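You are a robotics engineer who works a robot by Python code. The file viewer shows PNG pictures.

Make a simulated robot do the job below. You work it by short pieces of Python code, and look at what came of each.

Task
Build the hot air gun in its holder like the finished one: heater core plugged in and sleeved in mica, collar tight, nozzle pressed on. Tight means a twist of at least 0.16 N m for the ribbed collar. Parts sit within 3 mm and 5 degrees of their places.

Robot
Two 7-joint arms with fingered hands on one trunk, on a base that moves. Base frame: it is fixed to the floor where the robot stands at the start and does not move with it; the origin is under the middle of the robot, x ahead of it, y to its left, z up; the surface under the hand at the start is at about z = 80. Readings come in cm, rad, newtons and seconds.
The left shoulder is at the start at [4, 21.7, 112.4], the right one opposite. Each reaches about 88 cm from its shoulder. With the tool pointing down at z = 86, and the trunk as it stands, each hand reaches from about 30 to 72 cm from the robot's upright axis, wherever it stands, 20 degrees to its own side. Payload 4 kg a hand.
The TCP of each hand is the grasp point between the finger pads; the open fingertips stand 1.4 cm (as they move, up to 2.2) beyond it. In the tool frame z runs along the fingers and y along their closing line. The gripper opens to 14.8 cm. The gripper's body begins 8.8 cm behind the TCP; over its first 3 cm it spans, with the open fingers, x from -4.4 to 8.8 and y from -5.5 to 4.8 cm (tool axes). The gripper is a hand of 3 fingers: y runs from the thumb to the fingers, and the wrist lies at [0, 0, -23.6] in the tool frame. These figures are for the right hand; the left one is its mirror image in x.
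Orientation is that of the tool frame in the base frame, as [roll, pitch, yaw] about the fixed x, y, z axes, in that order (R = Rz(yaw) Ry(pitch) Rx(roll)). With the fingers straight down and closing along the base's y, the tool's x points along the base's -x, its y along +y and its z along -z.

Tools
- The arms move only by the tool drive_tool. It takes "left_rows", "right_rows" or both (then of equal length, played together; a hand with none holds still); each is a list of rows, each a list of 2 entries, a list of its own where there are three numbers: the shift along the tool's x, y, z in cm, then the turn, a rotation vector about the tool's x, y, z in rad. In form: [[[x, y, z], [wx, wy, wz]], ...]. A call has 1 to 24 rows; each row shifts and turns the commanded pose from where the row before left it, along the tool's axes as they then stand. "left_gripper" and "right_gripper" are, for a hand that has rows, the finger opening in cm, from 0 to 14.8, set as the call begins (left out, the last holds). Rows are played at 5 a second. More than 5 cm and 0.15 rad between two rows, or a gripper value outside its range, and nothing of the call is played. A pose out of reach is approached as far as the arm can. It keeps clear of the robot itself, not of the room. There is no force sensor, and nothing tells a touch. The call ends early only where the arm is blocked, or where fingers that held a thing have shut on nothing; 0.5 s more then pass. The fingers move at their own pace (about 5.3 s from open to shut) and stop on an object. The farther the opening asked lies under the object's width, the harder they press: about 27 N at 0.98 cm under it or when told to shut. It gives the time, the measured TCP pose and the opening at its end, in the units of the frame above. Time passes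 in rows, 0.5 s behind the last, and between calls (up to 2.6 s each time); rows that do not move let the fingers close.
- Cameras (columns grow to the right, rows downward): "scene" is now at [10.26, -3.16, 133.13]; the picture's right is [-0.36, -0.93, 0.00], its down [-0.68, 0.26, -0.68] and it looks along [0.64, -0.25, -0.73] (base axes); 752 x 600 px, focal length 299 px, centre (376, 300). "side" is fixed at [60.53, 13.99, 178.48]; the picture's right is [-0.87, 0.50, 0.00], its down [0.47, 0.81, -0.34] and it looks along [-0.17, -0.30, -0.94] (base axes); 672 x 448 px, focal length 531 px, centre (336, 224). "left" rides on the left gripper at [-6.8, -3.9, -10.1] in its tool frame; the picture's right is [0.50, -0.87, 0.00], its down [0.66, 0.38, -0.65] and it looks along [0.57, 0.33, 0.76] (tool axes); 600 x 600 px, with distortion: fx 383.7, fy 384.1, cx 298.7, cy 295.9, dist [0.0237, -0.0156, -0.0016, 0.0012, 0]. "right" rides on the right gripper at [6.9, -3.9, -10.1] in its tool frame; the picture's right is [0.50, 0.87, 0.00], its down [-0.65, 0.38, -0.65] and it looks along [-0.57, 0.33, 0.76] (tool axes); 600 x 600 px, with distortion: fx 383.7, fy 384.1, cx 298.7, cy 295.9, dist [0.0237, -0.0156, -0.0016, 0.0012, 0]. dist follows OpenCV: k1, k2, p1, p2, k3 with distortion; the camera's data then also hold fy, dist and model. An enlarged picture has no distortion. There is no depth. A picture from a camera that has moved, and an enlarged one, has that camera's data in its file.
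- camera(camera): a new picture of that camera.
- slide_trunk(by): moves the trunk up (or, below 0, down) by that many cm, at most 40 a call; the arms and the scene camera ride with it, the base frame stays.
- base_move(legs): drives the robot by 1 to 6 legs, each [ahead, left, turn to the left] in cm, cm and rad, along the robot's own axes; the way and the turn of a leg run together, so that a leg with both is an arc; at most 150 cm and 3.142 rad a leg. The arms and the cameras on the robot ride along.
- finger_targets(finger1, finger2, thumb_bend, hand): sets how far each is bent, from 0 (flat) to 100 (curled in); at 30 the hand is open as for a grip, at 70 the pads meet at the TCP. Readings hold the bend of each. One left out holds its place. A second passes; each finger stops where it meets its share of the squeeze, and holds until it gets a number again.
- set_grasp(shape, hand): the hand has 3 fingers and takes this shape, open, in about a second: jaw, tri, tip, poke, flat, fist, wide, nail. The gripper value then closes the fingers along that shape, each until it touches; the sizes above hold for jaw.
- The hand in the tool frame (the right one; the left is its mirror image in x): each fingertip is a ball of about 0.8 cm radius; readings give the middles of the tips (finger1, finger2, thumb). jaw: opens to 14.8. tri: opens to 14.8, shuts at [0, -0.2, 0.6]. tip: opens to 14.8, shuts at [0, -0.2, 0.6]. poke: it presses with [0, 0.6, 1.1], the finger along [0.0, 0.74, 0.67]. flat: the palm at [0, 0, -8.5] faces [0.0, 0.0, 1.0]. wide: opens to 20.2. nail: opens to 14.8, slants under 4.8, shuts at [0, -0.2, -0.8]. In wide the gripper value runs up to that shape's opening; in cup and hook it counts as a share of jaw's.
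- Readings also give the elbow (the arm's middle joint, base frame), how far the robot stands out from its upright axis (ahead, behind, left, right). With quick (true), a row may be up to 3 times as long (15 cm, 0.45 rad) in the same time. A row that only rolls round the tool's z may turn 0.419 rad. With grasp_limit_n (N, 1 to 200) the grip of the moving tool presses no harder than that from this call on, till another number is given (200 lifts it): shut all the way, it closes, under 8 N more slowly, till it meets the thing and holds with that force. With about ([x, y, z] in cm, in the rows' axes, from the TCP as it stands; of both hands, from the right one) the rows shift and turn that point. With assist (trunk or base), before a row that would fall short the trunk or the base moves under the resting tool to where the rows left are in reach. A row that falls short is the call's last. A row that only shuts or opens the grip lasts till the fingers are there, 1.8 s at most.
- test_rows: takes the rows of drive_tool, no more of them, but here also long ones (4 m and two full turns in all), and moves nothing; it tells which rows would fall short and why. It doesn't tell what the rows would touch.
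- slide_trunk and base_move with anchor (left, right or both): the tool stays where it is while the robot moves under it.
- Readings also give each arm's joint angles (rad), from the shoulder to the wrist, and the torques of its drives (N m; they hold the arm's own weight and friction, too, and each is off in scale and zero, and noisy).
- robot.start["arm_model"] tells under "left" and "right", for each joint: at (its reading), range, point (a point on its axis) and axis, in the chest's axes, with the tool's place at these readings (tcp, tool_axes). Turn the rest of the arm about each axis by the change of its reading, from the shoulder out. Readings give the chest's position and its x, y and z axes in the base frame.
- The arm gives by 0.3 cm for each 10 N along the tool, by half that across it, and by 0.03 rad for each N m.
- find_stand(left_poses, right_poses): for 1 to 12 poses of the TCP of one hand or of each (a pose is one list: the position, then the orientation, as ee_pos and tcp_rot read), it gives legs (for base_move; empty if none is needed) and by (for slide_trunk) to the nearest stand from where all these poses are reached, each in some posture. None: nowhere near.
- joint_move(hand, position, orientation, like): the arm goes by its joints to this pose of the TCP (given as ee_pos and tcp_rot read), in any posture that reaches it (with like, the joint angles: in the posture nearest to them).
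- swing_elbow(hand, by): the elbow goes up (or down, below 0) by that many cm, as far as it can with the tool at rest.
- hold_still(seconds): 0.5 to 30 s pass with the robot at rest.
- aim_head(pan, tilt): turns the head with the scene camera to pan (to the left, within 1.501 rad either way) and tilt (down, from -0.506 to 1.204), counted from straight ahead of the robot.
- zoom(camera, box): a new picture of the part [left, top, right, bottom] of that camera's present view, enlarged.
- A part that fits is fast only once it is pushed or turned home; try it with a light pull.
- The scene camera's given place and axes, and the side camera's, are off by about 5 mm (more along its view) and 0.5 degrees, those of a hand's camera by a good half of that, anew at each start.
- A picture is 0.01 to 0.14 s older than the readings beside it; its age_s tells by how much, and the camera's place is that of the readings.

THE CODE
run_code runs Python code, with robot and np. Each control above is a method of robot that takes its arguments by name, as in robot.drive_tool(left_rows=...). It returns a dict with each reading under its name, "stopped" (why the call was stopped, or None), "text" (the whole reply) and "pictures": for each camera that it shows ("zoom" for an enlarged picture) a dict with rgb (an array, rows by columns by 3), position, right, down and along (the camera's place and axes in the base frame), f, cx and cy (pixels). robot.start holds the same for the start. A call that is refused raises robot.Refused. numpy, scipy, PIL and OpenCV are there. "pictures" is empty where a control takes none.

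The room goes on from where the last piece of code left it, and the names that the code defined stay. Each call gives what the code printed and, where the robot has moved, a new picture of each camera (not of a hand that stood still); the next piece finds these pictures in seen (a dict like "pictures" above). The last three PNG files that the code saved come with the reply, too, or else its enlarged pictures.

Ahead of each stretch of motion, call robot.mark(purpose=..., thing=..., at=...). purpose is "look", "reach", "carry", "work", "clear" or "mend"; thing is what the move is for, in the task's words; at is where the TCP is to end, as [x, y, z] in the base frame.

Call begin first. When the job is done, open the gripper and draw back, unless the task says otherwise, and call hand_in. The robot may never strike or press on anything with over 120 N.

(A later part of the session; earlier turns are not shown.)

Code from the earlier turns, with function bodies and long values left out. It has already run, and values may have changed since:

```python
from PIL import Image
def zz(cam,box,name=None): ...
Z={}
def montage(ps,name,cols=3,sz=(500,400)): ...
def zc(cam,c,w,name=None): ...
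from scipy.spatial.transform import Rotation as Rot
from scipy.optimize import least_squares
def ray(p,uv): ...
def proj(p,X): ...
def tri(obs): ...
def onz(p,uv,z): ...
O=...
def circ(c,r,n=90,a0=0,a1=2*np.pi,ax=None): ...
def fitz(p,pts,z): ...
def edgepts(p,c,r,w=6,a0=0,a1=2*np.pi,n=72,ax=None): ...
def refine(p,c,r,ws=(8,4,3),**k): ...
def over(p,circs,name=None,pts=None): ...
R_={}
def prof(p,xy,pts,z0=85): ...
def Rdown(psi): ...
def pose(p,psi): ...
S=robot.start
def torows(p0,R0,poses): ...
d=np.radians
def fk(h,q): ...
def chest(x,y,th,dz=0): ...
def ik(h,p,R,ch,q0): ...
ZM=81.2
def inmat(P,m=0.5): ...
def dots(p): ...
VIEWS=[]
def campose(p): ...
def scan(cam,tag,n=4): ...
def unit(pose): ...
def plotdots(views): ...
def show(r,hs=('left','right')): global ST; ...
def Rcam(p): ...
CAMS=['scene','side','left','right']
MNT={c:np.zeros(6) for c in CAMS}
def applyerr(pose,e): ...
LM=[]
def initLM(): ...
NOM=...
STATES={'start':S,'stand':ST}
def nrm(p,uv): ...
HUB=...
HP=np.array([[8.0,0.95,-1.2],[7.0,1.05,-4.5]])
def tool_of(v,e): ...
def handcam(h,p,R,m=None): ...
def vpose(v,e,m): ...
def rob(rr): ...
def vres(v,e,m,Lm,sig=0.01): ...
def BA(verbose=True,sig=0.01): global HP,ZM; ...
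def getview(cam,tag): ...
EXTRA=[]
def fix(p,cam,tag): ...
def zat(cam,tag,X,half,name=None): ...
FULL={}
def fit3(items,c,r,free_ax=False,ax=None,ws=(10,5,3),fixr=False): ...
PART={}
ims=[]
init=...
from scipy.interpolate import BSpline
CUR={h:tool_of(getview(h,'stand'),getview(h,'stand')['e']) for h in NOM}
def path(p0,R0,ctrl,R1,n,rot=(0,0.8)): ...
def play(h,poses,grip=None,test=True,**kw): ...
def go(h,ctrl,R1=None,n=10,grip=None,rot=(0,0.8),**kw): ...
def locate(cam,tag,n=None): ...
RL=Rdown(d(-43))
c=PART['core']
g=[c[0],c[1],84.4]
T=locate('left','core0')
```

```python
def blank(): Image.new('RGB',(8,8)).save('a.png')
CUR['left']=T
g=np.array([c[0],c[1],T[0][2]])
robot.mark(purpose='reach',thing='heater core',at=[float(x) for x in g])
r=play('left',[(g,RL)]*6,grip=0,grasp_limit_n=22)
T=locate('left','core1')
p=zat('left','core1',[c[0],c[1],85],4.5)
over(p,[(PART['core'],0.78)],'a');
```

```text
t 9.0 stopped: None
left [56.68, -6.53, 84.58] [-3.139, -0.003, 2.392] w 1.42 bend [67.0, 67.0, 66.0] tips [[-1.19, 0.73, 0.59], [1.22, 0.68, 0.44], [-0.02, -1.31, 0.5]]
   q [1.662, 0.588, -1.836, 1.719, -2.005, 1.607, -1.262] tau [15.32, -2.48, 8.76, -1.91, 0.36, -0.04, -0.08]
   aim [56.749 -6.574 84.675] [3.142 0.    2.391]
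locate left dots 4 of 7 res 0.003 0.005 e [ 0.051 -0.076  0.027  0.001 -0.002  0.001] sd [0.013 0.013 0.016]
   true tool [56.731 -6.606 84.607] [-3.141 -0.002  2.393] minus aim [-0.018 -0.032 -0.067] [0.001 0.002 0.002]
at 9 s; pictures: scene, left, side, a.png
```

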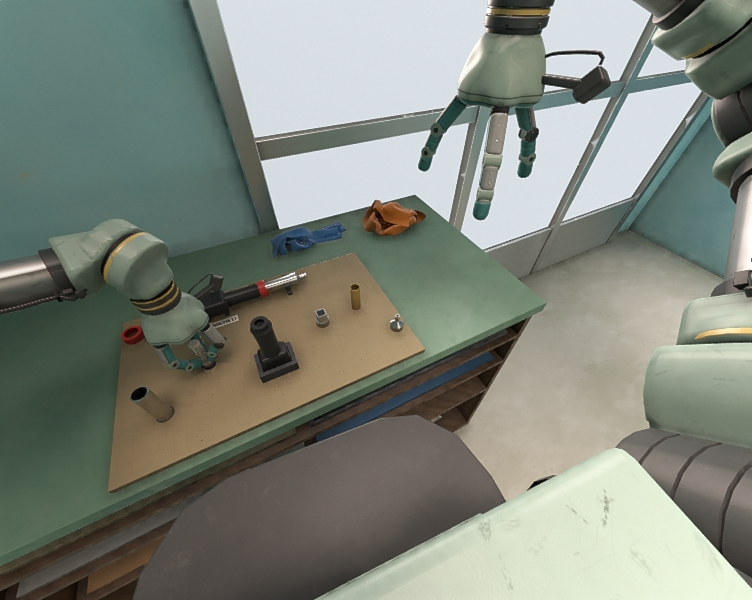

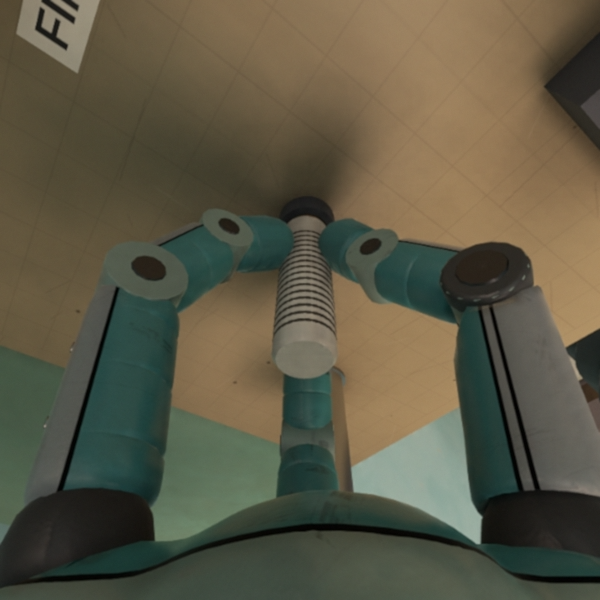

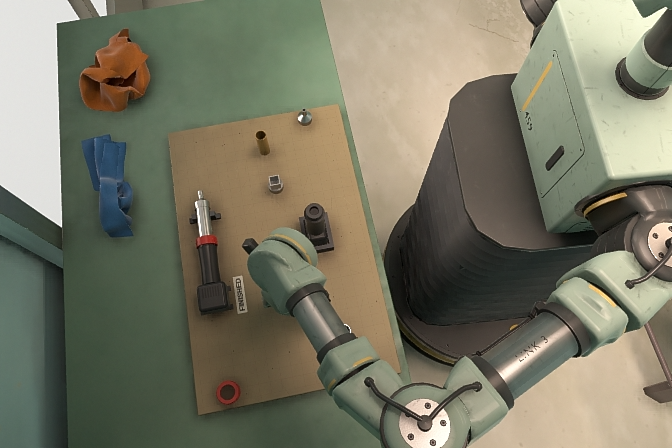

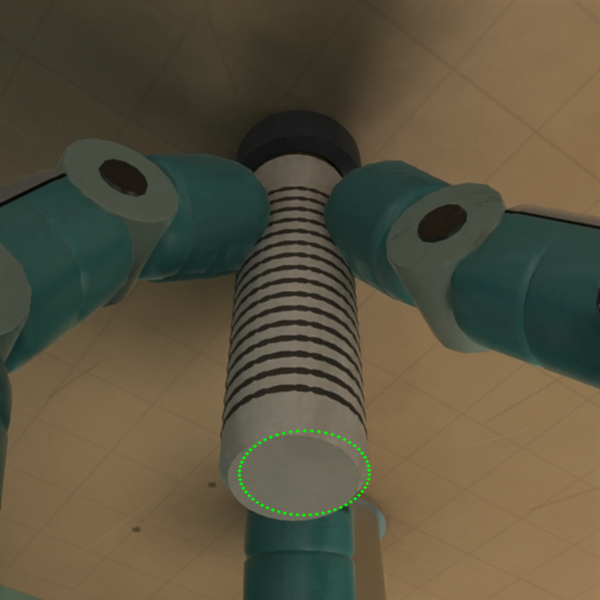

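```python
s_=PART['top'];g=CUR['left'][0]
robot.mark(purpose='carry',thing='heater core',at=[float(s_[0]),float(s_[1]),97.0])
r=go('left',[[g[0],g[1],92],[g[0],g[1],101],[s_[0],s_[1],101.5],[s_[0],s_[1],98.8]],RL,n=18)
T=locate('left','core2');locate('scene','core2')
X=T[0]+[0,0,-0.5]
pl=zat('left','core2',X,4.5,'a');ps=zat('scene','core2',X,4.5,'b')
```

```text
t 13.1 stopped: None
left [47.1, -16.24, 98.45] [-3.141, -0.003, 2.392] w 1.42 bend [67.0, 68.0, 66.0] tips [[-1.23, 0.68, 0.44], [1.22, 0.68, 0.44], [-0.02, -1.31, 0.5]]
   q [1.887, 0.332, -1.679, 1.751, -1.857, 1.834, -1.084] tau [14.82, -2.06, 8.82, -3.32, 0.34, -0.13, -0.03]
   aim [ 47.247 -16.046  98.8  ] [3.142 0.    2.391]
locate left dots 12 of 13 res 0.002 0.004 e [-0.041  0.087  0.097 -0.    -0.001  0.001] sd [0.013 0.01  0.009]
   true tool [ 47.059 -16.153  98.547] [-3.141 -0.002  2.393] minus aim [-0.188 -0.107 -0.253] [0.001 0.002 0.002]
locate scene dots 30 of 31 res 0.004 0.025 e [-0.013  0.005 -0.001  0.    -0.    -0.   ] sd [0.014 0.018 0.008]
at 13 s; pictures: scene, left, side, a.png, b.png
```

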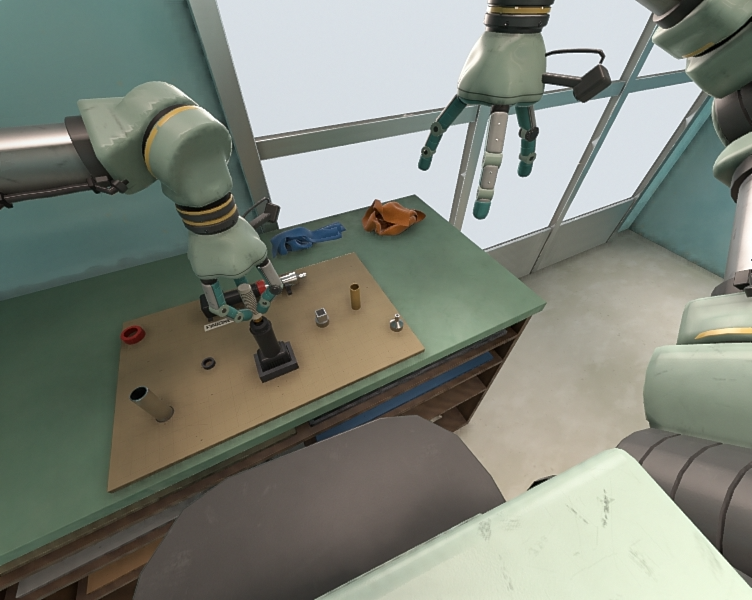

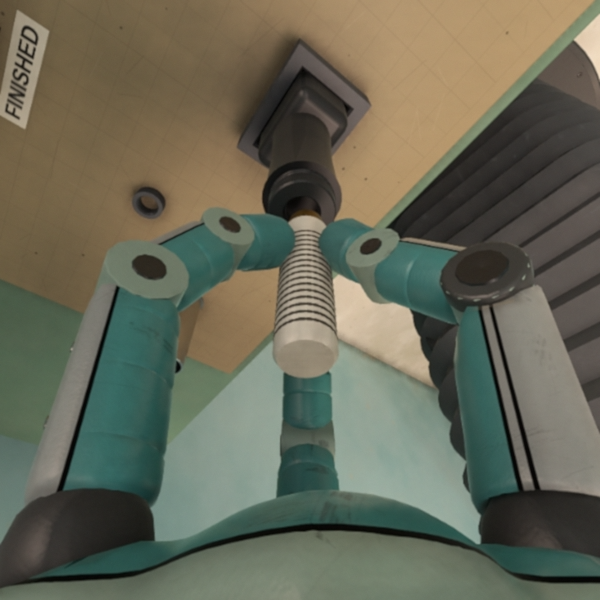

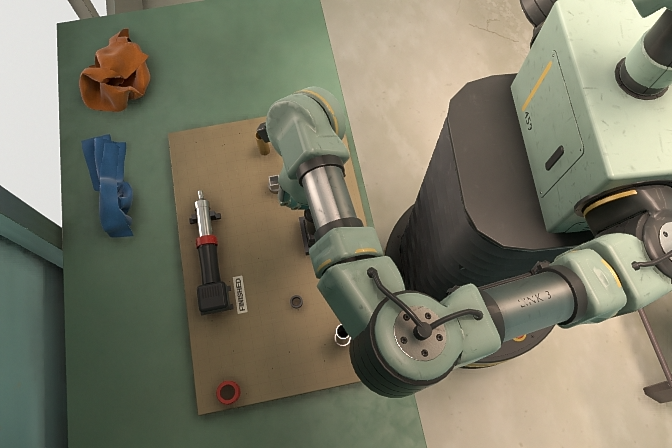

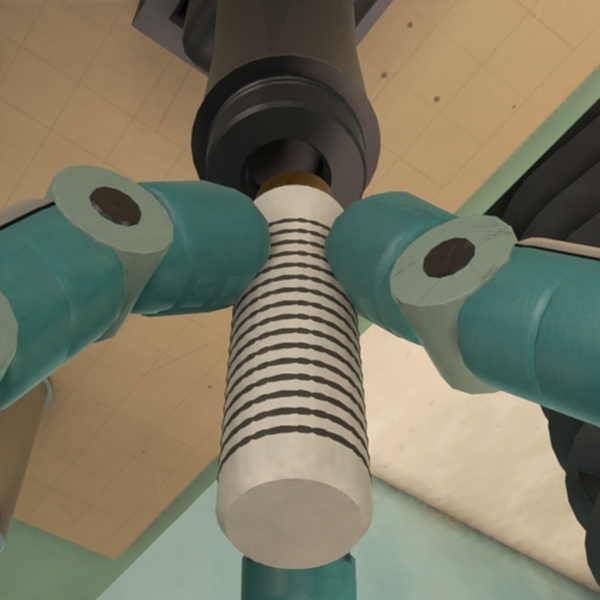

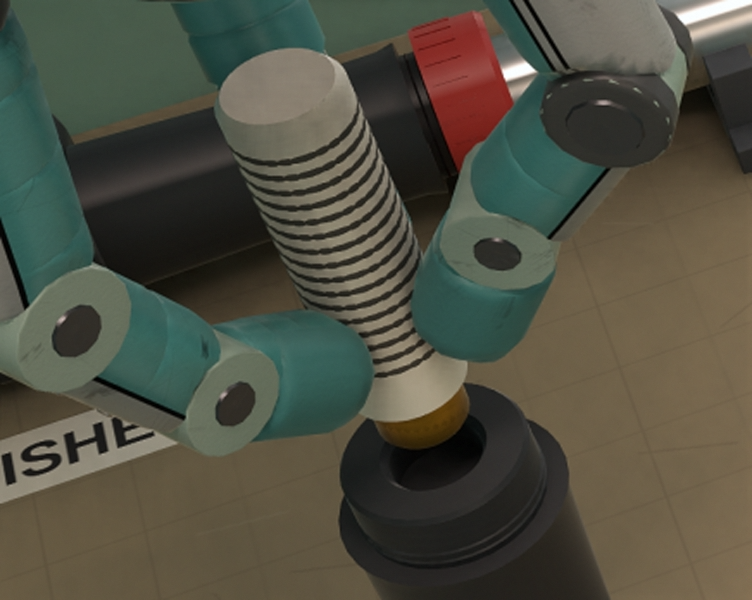

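```python
ct,e=tri([(pl,(297,524)),(ps,(277,87))]);print(ct,e)
ct,rr,_,res=fit3([(pl,),(ps,)],ct,0.78,ws=(8,4,3));print('top',ct,rr,res)
def az(p,X): v=p['position']-X;return np.arctan2(v[1],v[0])
def near(p,X,w): a=az(p,X);return (p,a-d(w),a+d(w))
def rays(p,pts):
    pts=np.array(pts,float)
    return ((pts[:,0]-p['cx'])/p['f'])[:,None]*p['right']+((pts[:,1]-p['cy'])/p['f'])[:,None]*p['down']+p['along']
def fitpts(obs,c,r,ax=(0,0,1.)):
    ax=np.array(ax)
    def f(x):
        out=[]
        for p,pts in obs:
            D=rays(p,pts);o=p['position'];P=o+D*(((x-o)@ax)/(D@ax))[:,None];out.append(np.linalg.norm(P-x,axis=1)-r)
        return np.concatenate(out)
    s=least_squares(f,np.array(c,float));return s.x,s.fun
cb,res=fitpts([(pl,[(258,197),(275,187),(296,184),(320,190),(338,204)]),(ps,[(365,417),(390,423),(420,417),(450,398),(465,375)])],ct-[0,0,6.2],0.9);print(cb,res)
cb,rr,_,res=fit3([near(pl,cb,55),near(ps,cb,60)],cb,0.9,ws=(4,3,3),fixr=True);print('bot',cb,rr,res)
ax=(ct-cb);print(np.linalg.norm(ax));ax/=np.linalg.norm(ax);print(ax,np.degrees(np.arccos(ax[2])))
pl2=zat('left','core2',cb-[0,0,.6],2);ps2=zat('scene','core2',cb-[0,0,.6],2.5)
cs=[(cb,0.9,ax),(cb-0.65*ax,0.68,ax),(cb-0.8*ax,0.56,ax),(s_,0.825)]
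over(pl2,cs,'a');over(ps2,cs,'b');
```

```text
[ 47.187 -16.164 102.414] [0.02, 0.02]
top [ 47.202 -16.163 102.433] 0.7789958450223066 [0.007, 0.008]
[ 47.148 -16.113  96.213] [-0.018  0.006  0.012  0.008  0.005 -0.002  0.013 -0.    -0.015 -0.01 ]
bot [ 47.128 -16.124  96.232] 0.9 [0.002, 0.004]
6.202417989926392
[ 0.012 -0.006  1.   ] 0.773910692177858
at 13 s; pictures: a.png, b.png
```

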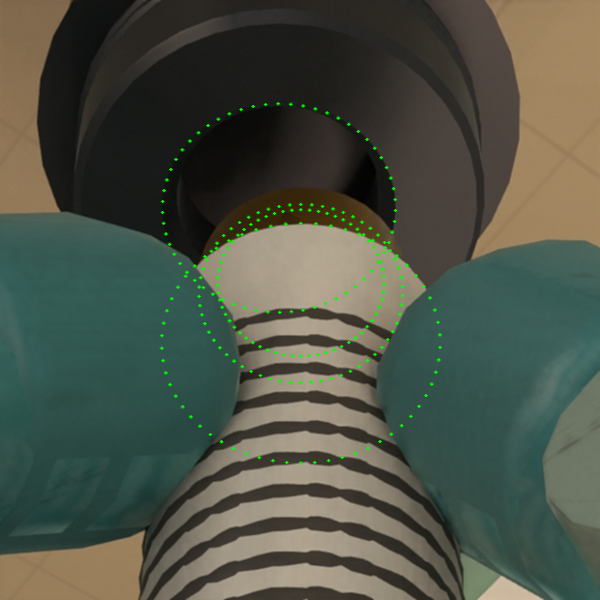

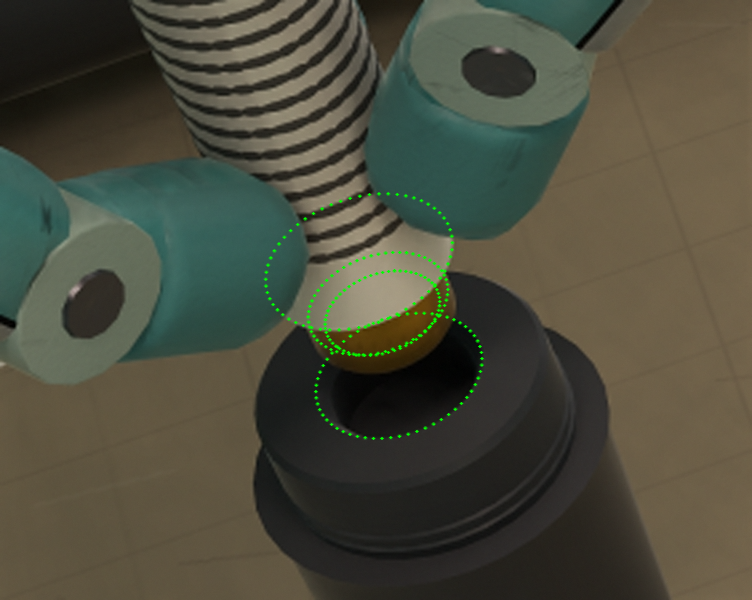

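```python
def force(h,a,b):
    "outside force and twist on the tool between readings a and b"
    q=np.array(b[h+'_joint angles']);A=np.array(b['chest axes']).T;t,R,_=fk(h,q);J=np.zeros((6,7))
    for i in range(7):
        q2=q.copy();q2[i]+=1e-4;t2,R2,_=fk(h,q2)
        J[:3,i]=A@(t2-t)/1e-4/100;J[3:,i]=A@Rot.from_matrix(R2@R.T).as_rotvec()/1e-4
    dt=np.array(b[h+'_joint torques'])-np.array(a[h+'_joint torques']);w=1/np.array([.4,.4,.3,.3,.08,.08,.04])
    sc=np.array([10,10,40,.3,.3,.5]);M=np.r_[(J.T*w[:,None]),np.diag(1/sc)]
    return np.linalg.lstsq(M,np.r_[-dt*w,np.zeros(6)],rcond=None)[0]
def align(T,pt,ax,target,tax=(0,0,1.)):
    v=np.cross(ax,tax);Rc=Rot.from_rotvec(v)
    return np.array(target)+Rc.apply(T[0]-pt),Rc*T[1]
def lerp(A,B,u): return A[0]+(B[0]-A[0])*u,A[1]*Rot.from_rotvec((A[1].inv()*B[1]).as_rotvec()*u)
def up(A,z): return A[0]+[0,0,z],A[1]
REF=ST;CUR['left']=T
core_in_tool=(T[1].inv().apply(ct-T[0]),T[1].inv().apply(cb-T[0]))
HOME=align(T,cb,ax,s_);print(HOME[0])
A=up(HOME,1.35)
poses=[lerp(T,A,u) for u in(.3,.75,1)]+[up(HOME,z) for z in(1.15,.95,.75,.55,.35,.15,0)]
robot.mark(purpose='work',thing='heater core: plug it into the socket',at=[float(x) for x in HOME[0]])
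r=play('left',poses);print('F',force('left',REF,ST))
def meas_core(tag,T):
    ct=T[0]+T[1].apply(core_in_tool[0]);cb=T[0]+T[1].apply(core_in_tool[1])
    pl=zat('left',tag,(ct+cb)/2-[0,0,.5],4.5);ps=zat('scene',tag,(ct+cb)/2-[0,0,.5],4.5)
    ct2,rr,_,res=fit3([(pl,),(ps,)],ct,0.78,ws=(10,4,3),fixr=True)
    cb2,rr,_,res2=fit3([near(pl,cb,55),near(ps,cb,60)],cb+[0,0,ct2[2]-ct[2]],0.9,ws=(6,3,3),fixr=True)
    print('top',ct2,'slip',ct2-ct,res,'bot',cb2,res2)
    cs=[(ct2,.78),(cb2,.9),(s_,1.4),(s_-[0,0,1.2],1.8)];over(pl,cs,'a');over(ps,cs,'b')
    return ct2,cb2
T=locate('left','core3');locate('scene','core3');ct,cb=meas_core('core3',T)
```

```text
[ 47.15  -16.06   96.698]
t 15.4 stopped: None
left [47.29, -15.91, 96.75] [3.133, 0.01, 2.39] w 1.42 bend [67.0, 68.0, 66.0] tips [[-1.23, 0.68, 0.44], [1.22, 0.68, 0.44], [-0.02, -1.31, 0.5]]
   q [1.861, 0.34, -1.691, 1.78, -1.89, 1.805, -1.051] tau [14.69, -1.13, 8.33, -3.35, 0.19, -0.14, -0.04]
   aim [ 47.15  -16.06   96.698] [3.138 0.011 2.393]
F [-1.121 -1.29   0.783  0.217 -0.067  0.016]
locate left dots 11 of 12 res 0.002 0.004 e [-0.042 -0.019  0.143 -0.001 -0.001  0.002] sd [0.012 0.01  0.009]
   true tool [ 47.248 -15.929  96.893] [3.133 0.012 2.392] minus aim [0.098 0.131 0.196] [ 0.003 -0.004 -0.001]
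locate scene dots 30 of 32 res 0.003 0.027 e [-0.009  0.008 -0.004  0.    -0.     0.   ] sd [0.014 0.018 0.008]
top [ 47.345 -15.92  100.78 ] slip [ 0.015  0.007 -0.001] [0.004, 0.0] bot [ 47.338 -15.912  94.572] [0.0, 0.0]
at 15 s; pictures: scene, left, side, a.png, b.png
```

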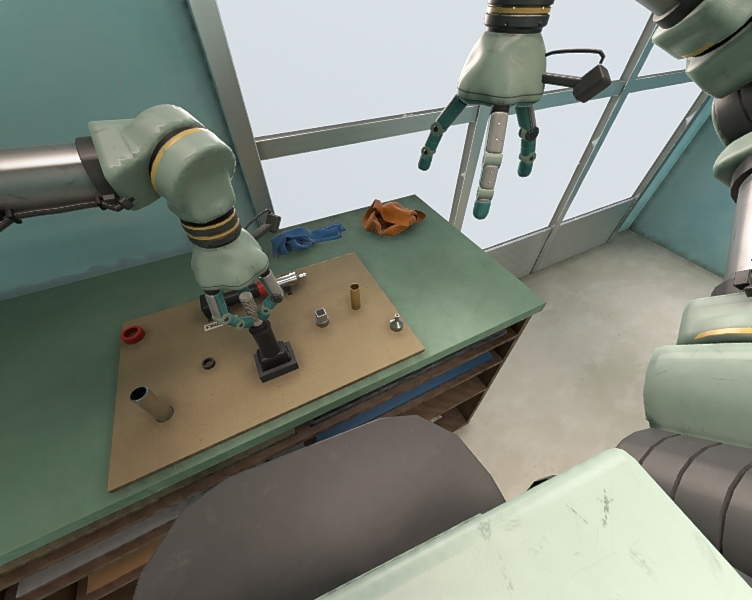

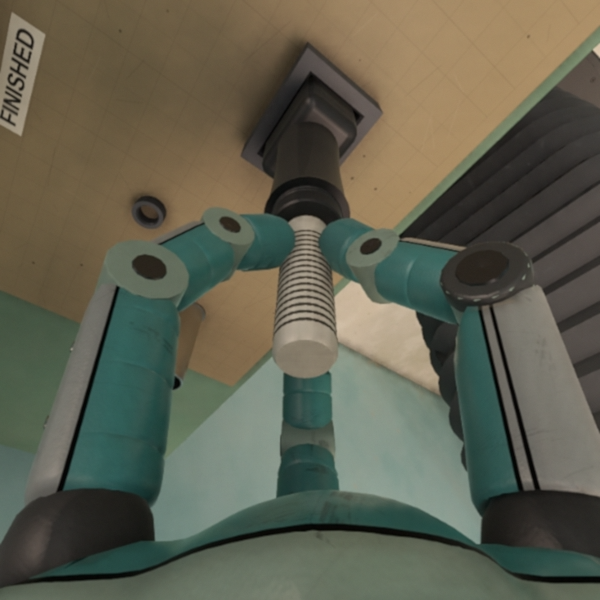

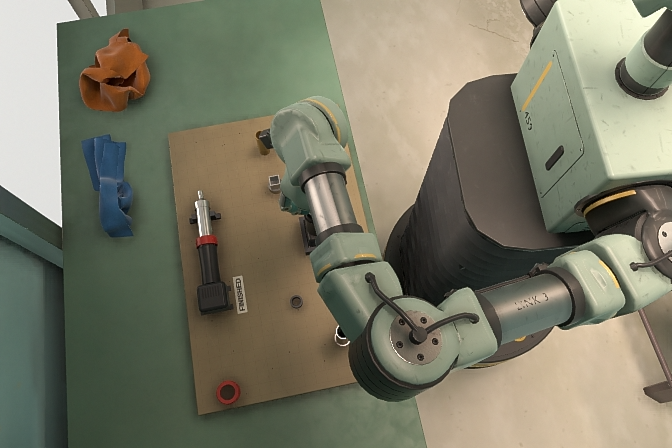

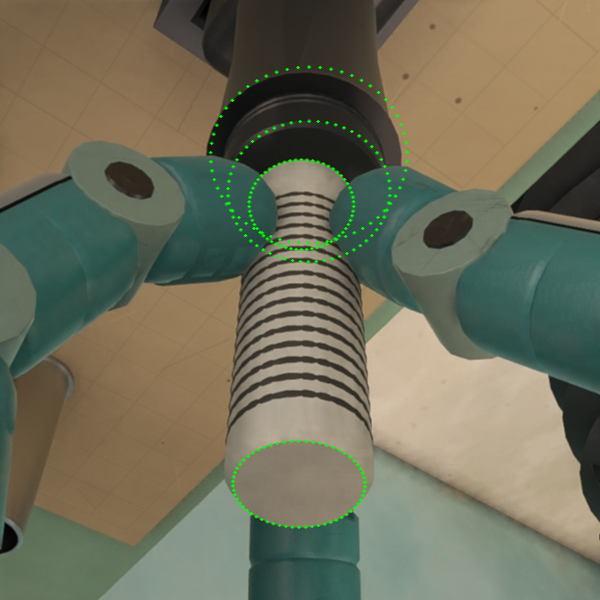

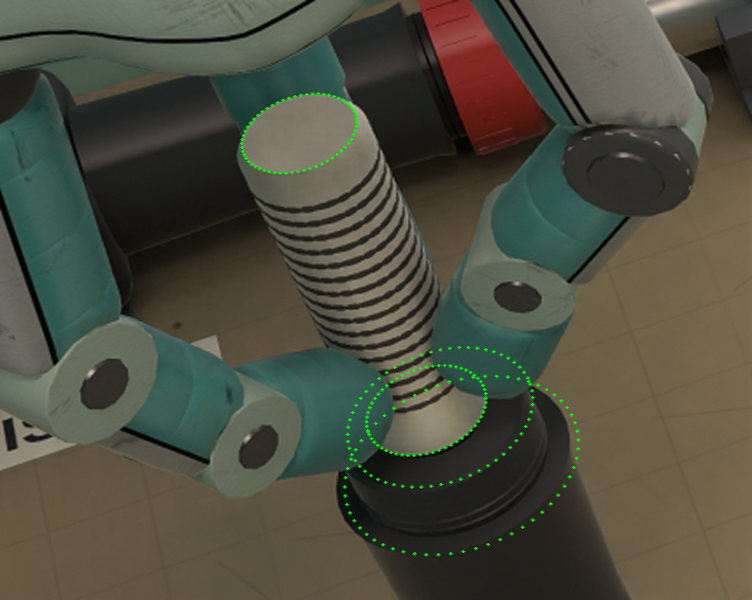

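```python
CUR['left']=T
HOME=(T[0]+s_-cb,T[1])
robot.mark(purpose='work',thing='heater core: press it home',at=[float(x) for x in HOME[0]])
r=play('left',[lerp(T,HOME,.5)]+[up(HOME,z) for z in(0,-.15,-.3,-.45,-.55)]);print('F',force('left',REF,ST))
T=locate('left','core4');locate('scene','core4');ct,cb=meas_core('core4',T)
```

```text
t 16.7 stopped: None
left [47.14, -16.04, 96.61] [3.133, 0.014, 2.391] w 1.47 bend [67.0, 68.0, 66.0] tips [[-1.23, 0.68, 0.44], [1.22, 0.68, 0.44], [-0.02, -1.31, 0.5]]
   q [1.854, 0.335, -1.693, 1.775, -1.894, 1.798, -1.049] tau [11.05, -1.92, 5.84, -3.25, 0.15, -0.37, -0.11]
   aim [ 47.157 -16.063  96.155] [3.133 0.012 2.392]
F [-1.996  0.366  9.572  0.091 -0.251  0.081]
locate left dots 11 of 14 res 0.002 0.004 e [ 0.057 -0.048  0.04  -0.001  0.     0.   ] sd [0.012 0.009 0.008]
   true tool [ 47.197 -16.088  96.65 ] [3.134 0.015 2.391] minus aim [ 0.039 -0.025  0.495] [-0.003 -0.002 -0.   ]
locate scene dots 30 of 31 res 0.003 0.029 e [-0.01   0.006 -0.002  0.    -0.     0.   ] sd [0.014 0.018 0.008]
top [ 47.286 -16.067 100.595] slip [0.015 0.007 0.058] [0.0, 0.004] bot [ 47.282 -16.059  94.381] [0.0, 0.0]
at 17 s; pictures: scene, side, a.png, b.png
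```

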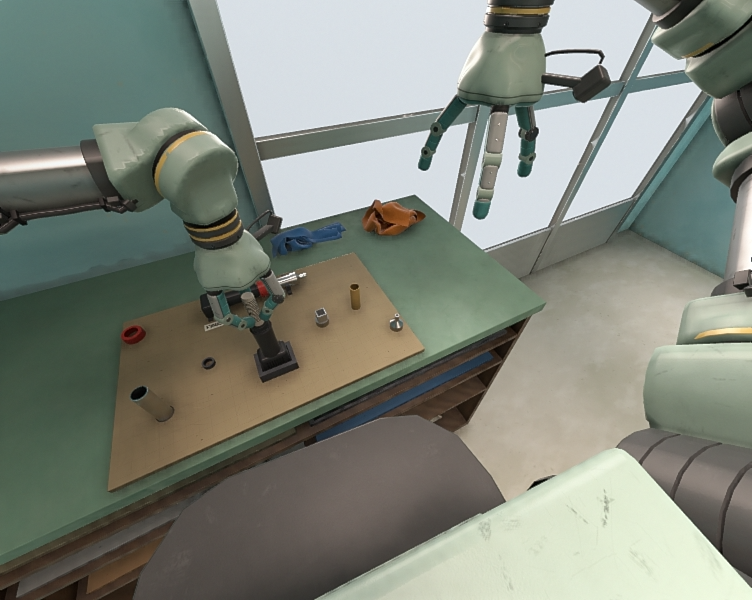

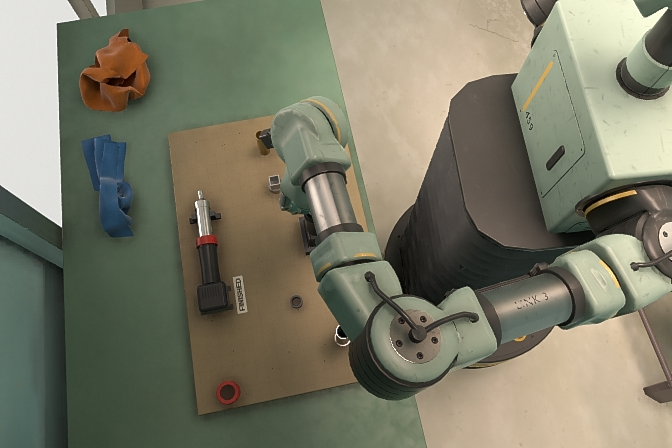

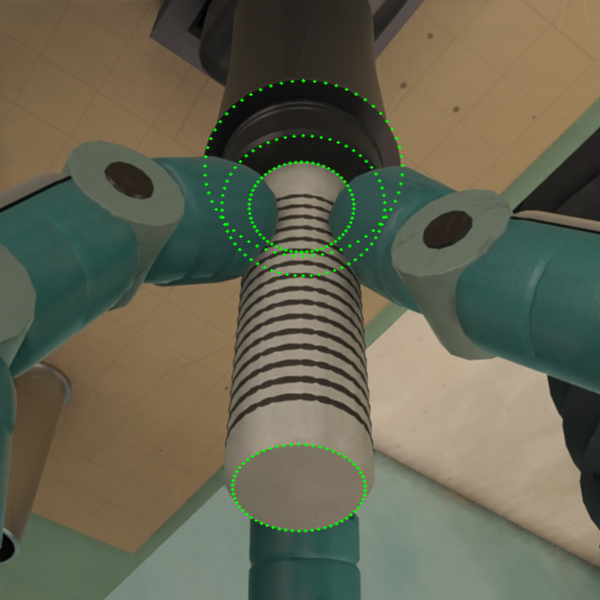

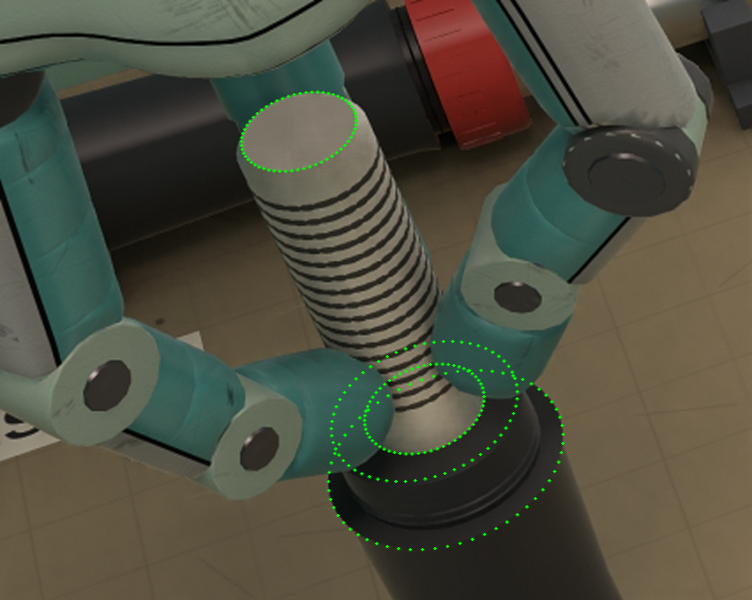

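```python
robot.mark(purpose='work',thing='heater core: light pull to check it',at=[float(x) for x in up(HOME,.3)[0]])
r=play('left',[up(HOME,z) for z in(-.25,.05,.2,.3)]);print('F',force('left',REF,ST))
T=locate('left','core5');locate('scene','core5');ct,cb=meas_core('core5',T)
def meas_body(tag,cams=('left','scene'),c0=None):
    c0=s_-[0,0,1.2] if c0 is None else c0
    ps=[zat(cam,tag,c0,3) for cam in cams]
    c1,rr,_,res=fit3([near(p,c0,110) for p in ps],c0,1.8,ws=(14,6,3));print('shoulder',c1,rr,res,'moved',c1-(s_-[0,0,1.2]))
    montage([over(p,[(c1,rr)]) for p in ps],'c',len(ps),(600,540));return c1
meas_body('core5',c0=cb-[0,0,1.2])
```

```text
t 17.8 stopped: None
left [47.14, -15.99, 96.88] [3.133, 0.012, 2.393] w 1.46 bend [67.0, 68.0, 66.0] tips [[-1.23, 0.68, 0.44], [1.31, 0.6, 0.48], [-0.02, -1.31, 0.5]]
   q [1.861, 0.333, -1.691, 1.775, -1.888, 1.805, -1.049] tau [16.11, -2.03, 9.32, -3.74, 0.35, -0.04, -0.1]
   aim [ 47.157 -16.063  97.005] [3.133 0.012 2.392]
F [-0.503 -0.035 -2.856 -0.157 -0.086  0.065]
locate left dots 12 of 16 res 0.001 0.005 e [ 0.035 -0.132  0.036 -0.     0.    -0.001] sd [0.012 0.009 0.008]
   true tool [ 47.175 -16.122  96.916] [3.133 0.012 2.392] minus aim [ 0.018 -0.059 -0.089] [-0. -0.  0.]
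locate scene dots 30 of 30 res 0.003 0.025 e [-0.006  0.004  0.008  0.    -0.    -0.   ] sd [0.015 0.018 0.008]
top [ 47.244 -16.129 100.805] slip [-0.012 -0.01   0.001] [0.003, 0.004] bot [ 47.262 -16.103  94.598] [0.004, 0.002]
shoulder [ 47.265 -16.088  93.383] 1.7962475928732353 [0.003, 0.003] moved [ 0.018 -0.042  0.2  ]
at 18 s; pictures: scene, side, a.png, b.png, c.png
```

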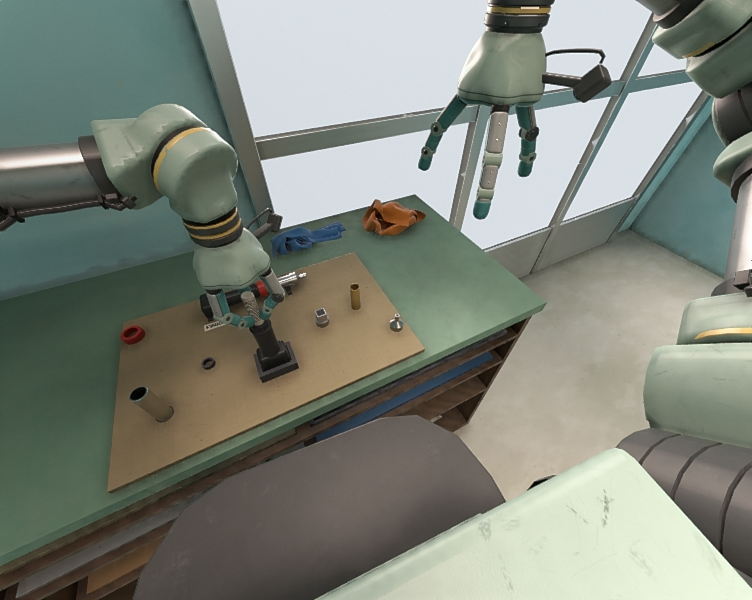

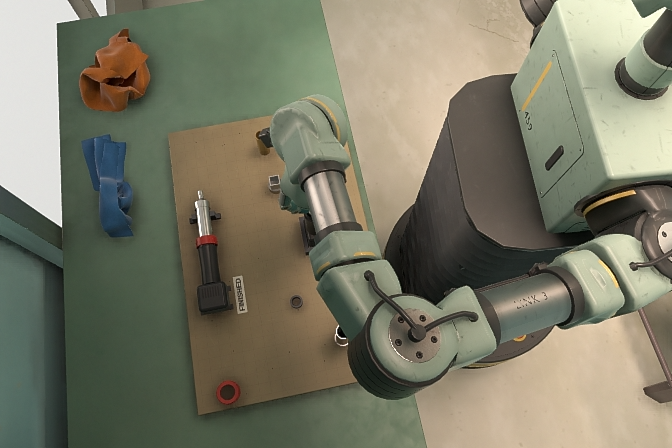

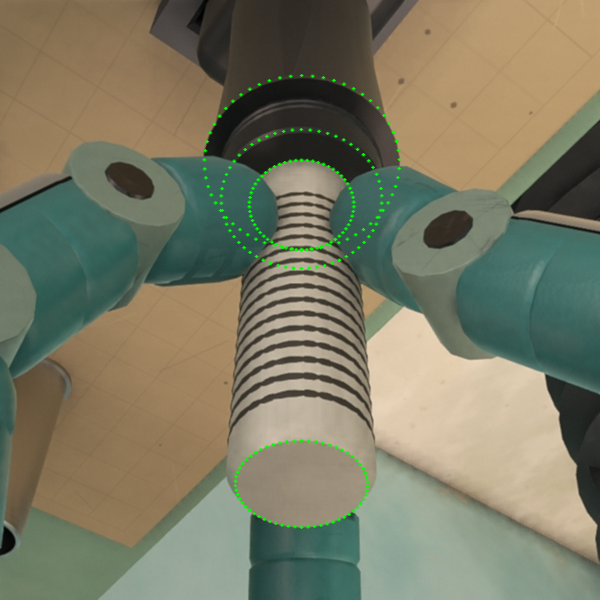

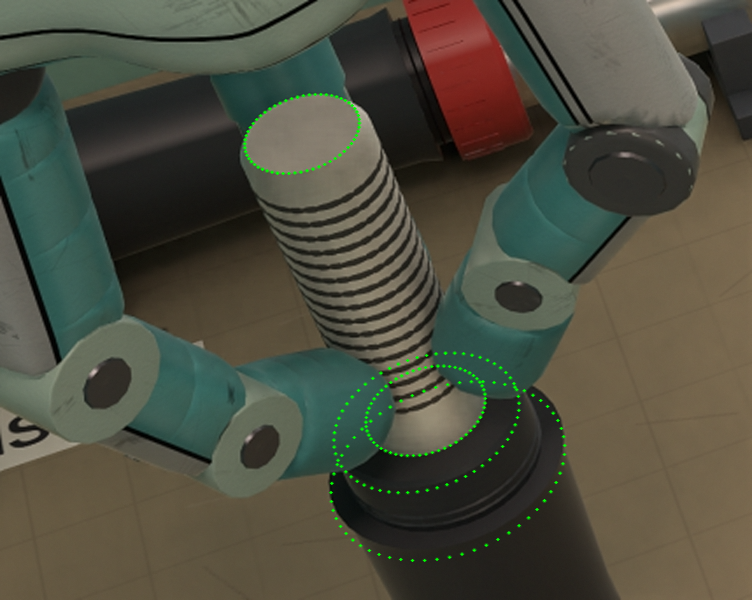

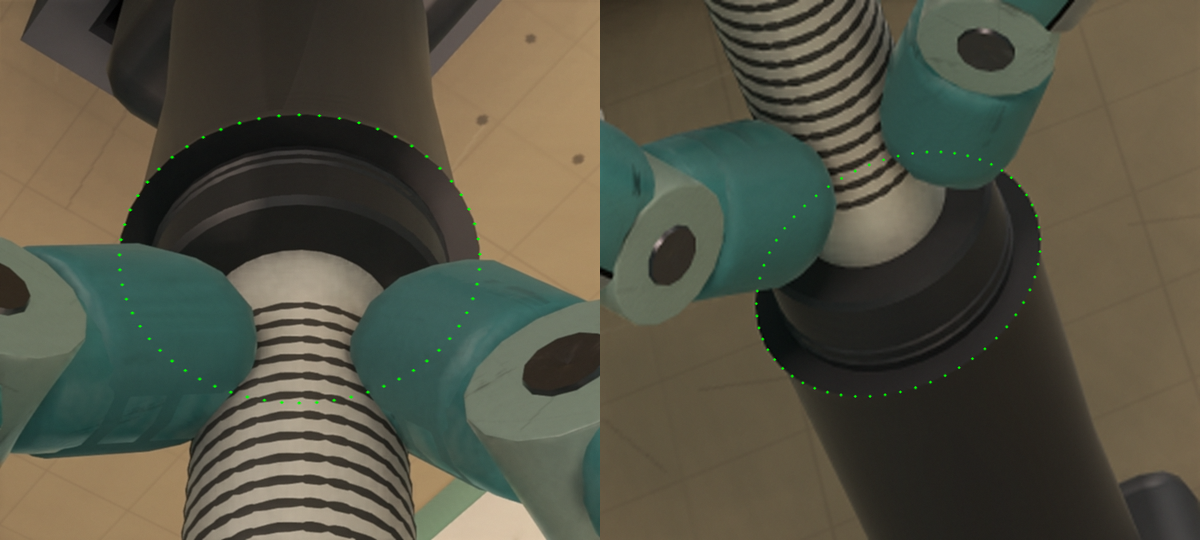

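```python
def fl(p): return [float(x) for x in p]
robot.mark(purpose='work',thing='heater core: ease the pull',at=fl(HOME[0]))
r=play('left',[up(HOME,z) for z in(.1,-.05)])
robot.mark(purpose='clear',thing='heater core',at=fl(HOME[0]+[0,0,7]))
A=CUR['left']
r=play('left',[A]*2+path(*A,[A[0]+[0.05,0,7]],RL,6),grip=4.8)
c=PART['tube'];g=[c[0],c[1],85.9];A=CUR['left'][0]
robot.mark(purpose='reach',thing='steel heater tube',at=fl(g))
r=go('left',[A+[1,4,1.0],[c[0],c[1],102],[c[0],c[1],93],g],RL,n=16)
T=TL=locate('left','tube0');locate('scene','tube0');locate('side','tube0');locate('right','tube0',5)
ct=s_+[0,0,6.2];pp=[zat(cam,'tube0',ct-[0,0,3],5) for cam in('scene','side')]
ct,rr,_,res=fit3([(p,) for p in pp],ct,.78);print(ct,rr,res)
sh=meas_body('tube0',('scene','side'))
over(pp[0],[(ct,rr)],'a');over(pp[1],[(ct,rr)],'b');
```

```text
t 18.6 stopped: None
left [47.15, -16.18, 96.72] [3.132, 0.012, 2.391] w 1.46 bend [67.0, 68.0, 66.0] tips [[-1.23, 0.68, 0.44], [1.31, 0.6, 0.48], [-0.02, -1.31, 0.5]]
   q [1.857, 0.333, -1.695, 1.775, -1.89, 1.801, -1.049] tau [14.78, -1.29, 8.55, -3.56, 0.24, -0.2, -0.08]
   aim [ 47.157 -16.063  96.655] [3.133 0.012 2.392]
t 22.1 stopped: None
left [47.19, -16.0, 103.5] [3.14, 0.0, 2.385] w 4.83 bend [57.0, 57.0, 57.0] tips [[-2.74, 1.58, 0.57], [2.62, 1.63, 0.67], [-0.02, -3.08, 0.63]]
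   q [1.984, 0.325, -1.665, 1.691, -1.794, 1.902, -1.173] tau [14.42, -1.0, 8.17, -3.91, 0.36, -0.07, -0.08]
   aim [ 47.207 -16.063 103.655] [3.142 0.    2.391]
t 26.4 stopped: None
left [52.81, 3.07, 85.63] [-3.14, 0.003, 2.385] w 4.83 bend [57.0, 57.0, 57.0] tips [[-2.74, 1.58, 0.57], [2.62, 1.63, 0.67], [-0.02, -3.08, 0.63]]
   q [1.712, 0.869, -1.861, 2.054, -2.066, 1.628, -1.223] tau [12.69, -3.19, 8.31, -2.11, 0.46, -0.02, -0.09]
   aim [52.646  3.238 85.9  ] [3.142 0.    2.391]
locate left dots 6 of 9 res 0.001 0.003 e [ 0.012  0.098  0.037 -0.001  0.    -0.   ] sd [0.008 0.007 0.008]
   true tool [52.822  3.168 85.667] [-3.139  0.003  2.385] minus aim [ 0.176 -0.07  -0.233] [-0.004 -0.001 -0.006]
locate scene dots 28 of 30 res 0.003 0.008 e [-0.017  0.015 -0.002  0.    -0.    -0.   ] sd [0.017 0.019 0.008]
locate side dots 27 of 39 res 0.002 0.006 e [ 0.002 -0.002  0.003 -0.     0.    -0.   ] sd [0.034 0.036 0.012]
locate right dots 23 of 29 res 0.002 0.006 e [ 0.119 -0.073  0.036 -0.001  0.     0.001] sd [0.012 0.012 0.012]
   true tool [ 30.229 -45.643 114.636] [ 3.14  -0.003  2.724] minus aim [0.039 0.077 0.002] [-0.001 -0.     0.   ]
[ 47.284 -16.035 100.598] 0.783172016592472 [0.003, 0.005]
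shoulder [ 47.285 -16.031  93.183] 1.7993128709962685 [0.003, 0.003] moved [0.038 0.014 0.   ]
at 26 s; pictures: scene, left, side, c.png, a.png, b.png
```

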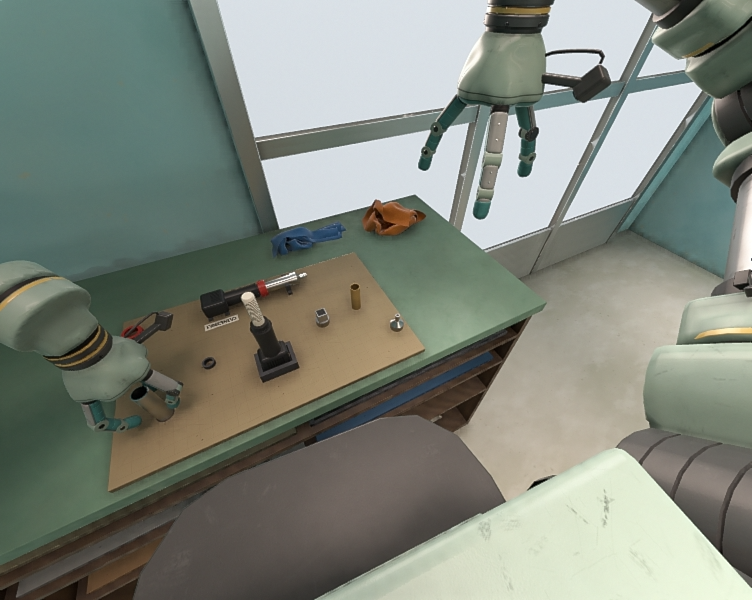

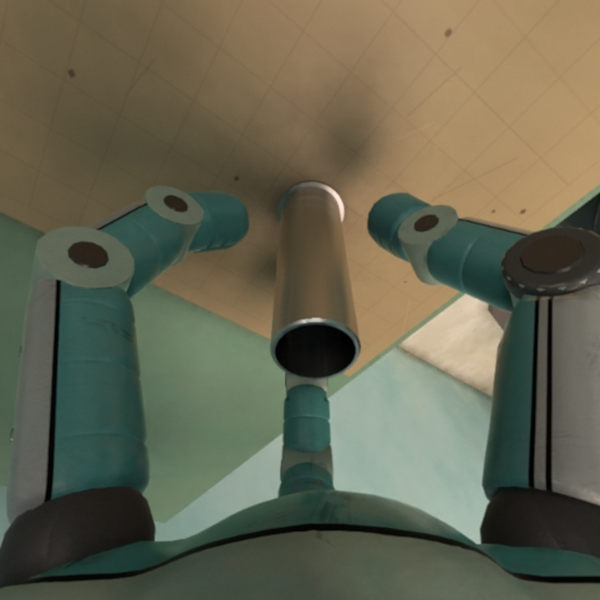

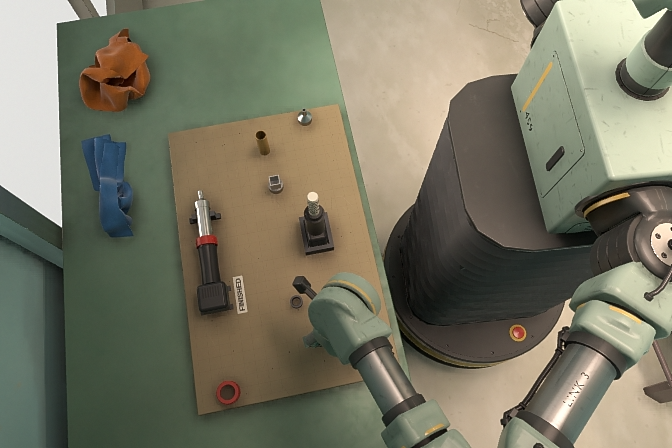

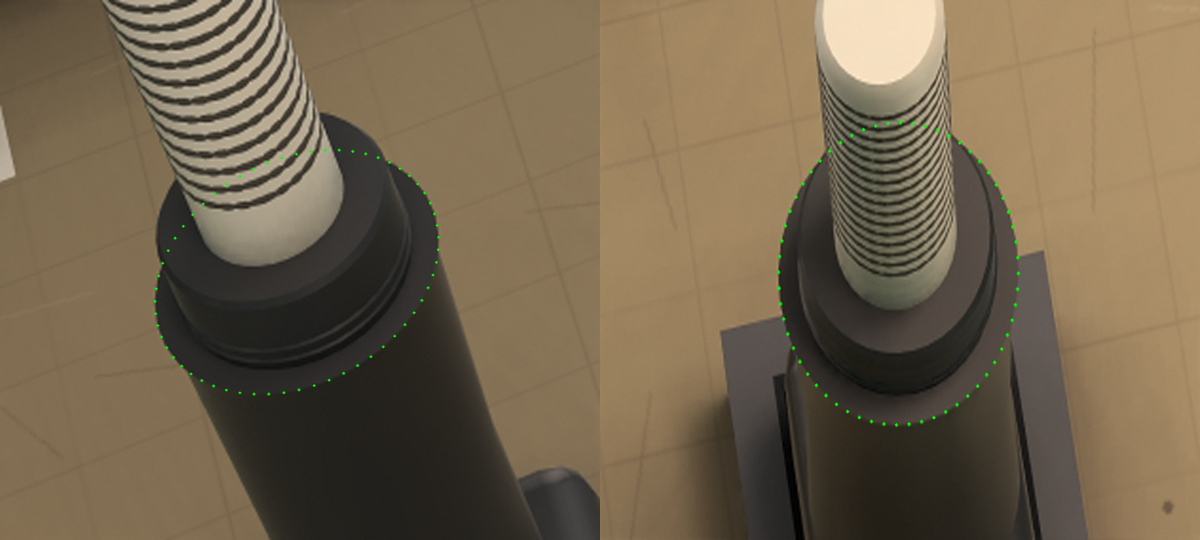

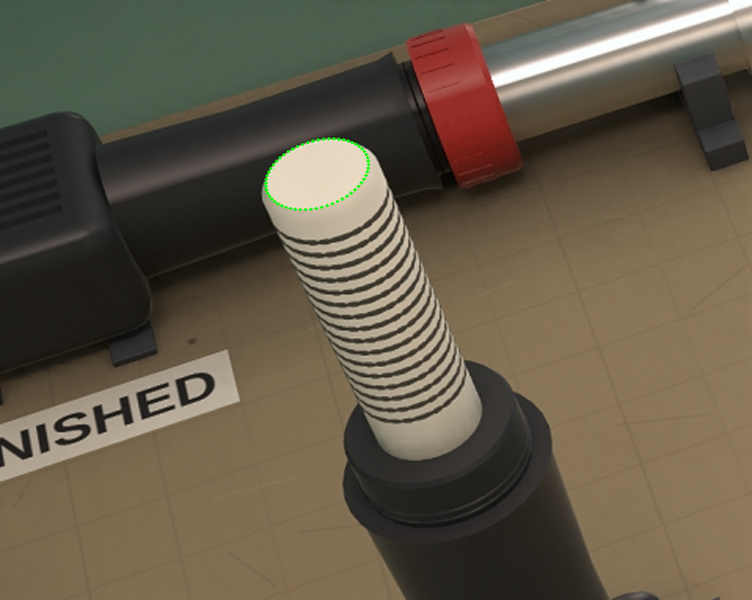

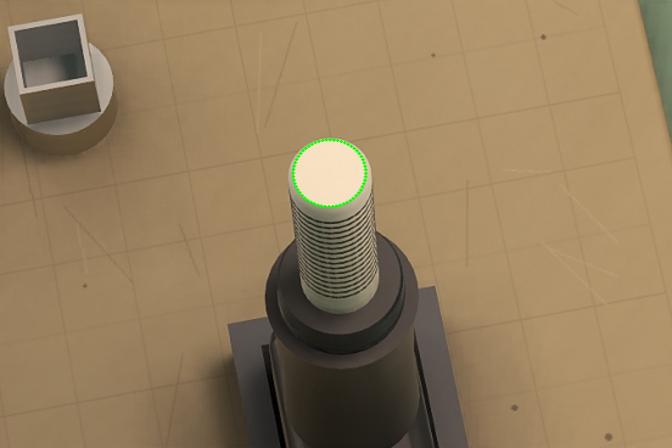

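```python
AX=np.array([47.285,-16.033,94.383])
CUR['right']=tool_of(getview('right','tube0'),getview('right','tube0')['e'])
RR=Rdown(d(60));c=PART['mica'];g=[c[0],c[1],85.5]
robot.mark(purpose='reach',thing='mica sleeve',at=fl(g))
r=go('right',[[c[0]-1,c[1]-.5,105],[c[0],c[1],94],[c[0],c[1],90],g],RR,n=20,grip=4.2)
T=locate('right','mica0');blank()
```

```text
t 31.4 stopped: None
right [47.52, -37.2, 85.56] [-3.136, -0.006, -2.096] w 4.14 bend [59.0, 59.0, 59.0] tips [[2.51, 1.46, 0.64], [-2.49, 1.55, 0.61], [-0.01, -2.88, 0.55]]
   q [1.56, 0.518, -1.648, 1.531, -2.147, 1.798, 0.562] tau [23.6, -0.47, 9.5, 0.93, 0.01, 0.04, 0.0]
   aim [ 47.545 -37.245  85.5  ] [-3.142  0.    -2.094]
locate right dots 18 of 23 res 0.002 0.007 e [ 0.041 -0.018 -0.039  0.     0.001 -0.001] sd [0.004 0.003 0.007]
   true tool [ 47.561 -37.218  85.521] [-3.138 -0.006 -2.097] minus aim [0.016 0.027 0.021] [-0.008 -0.    -0.002]
at 31 s; pictures: scene, right, side, a.png
```

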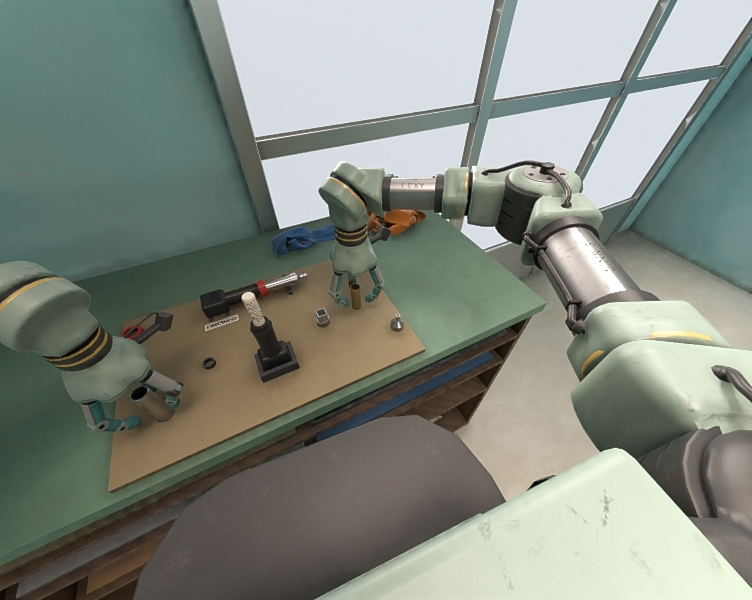

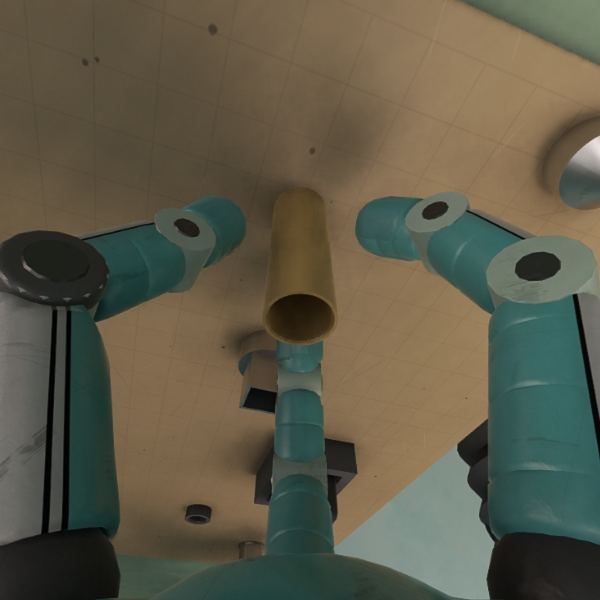

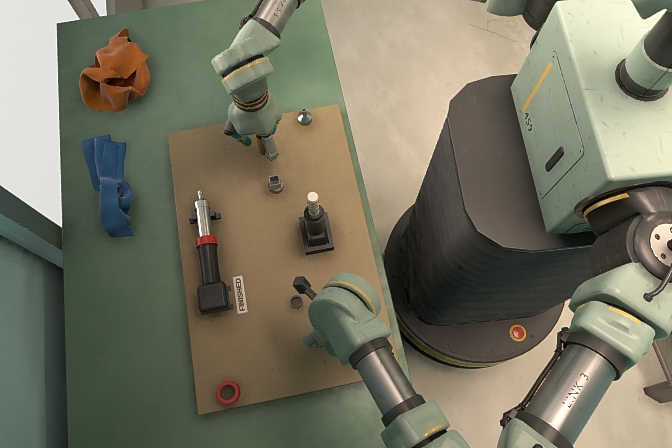

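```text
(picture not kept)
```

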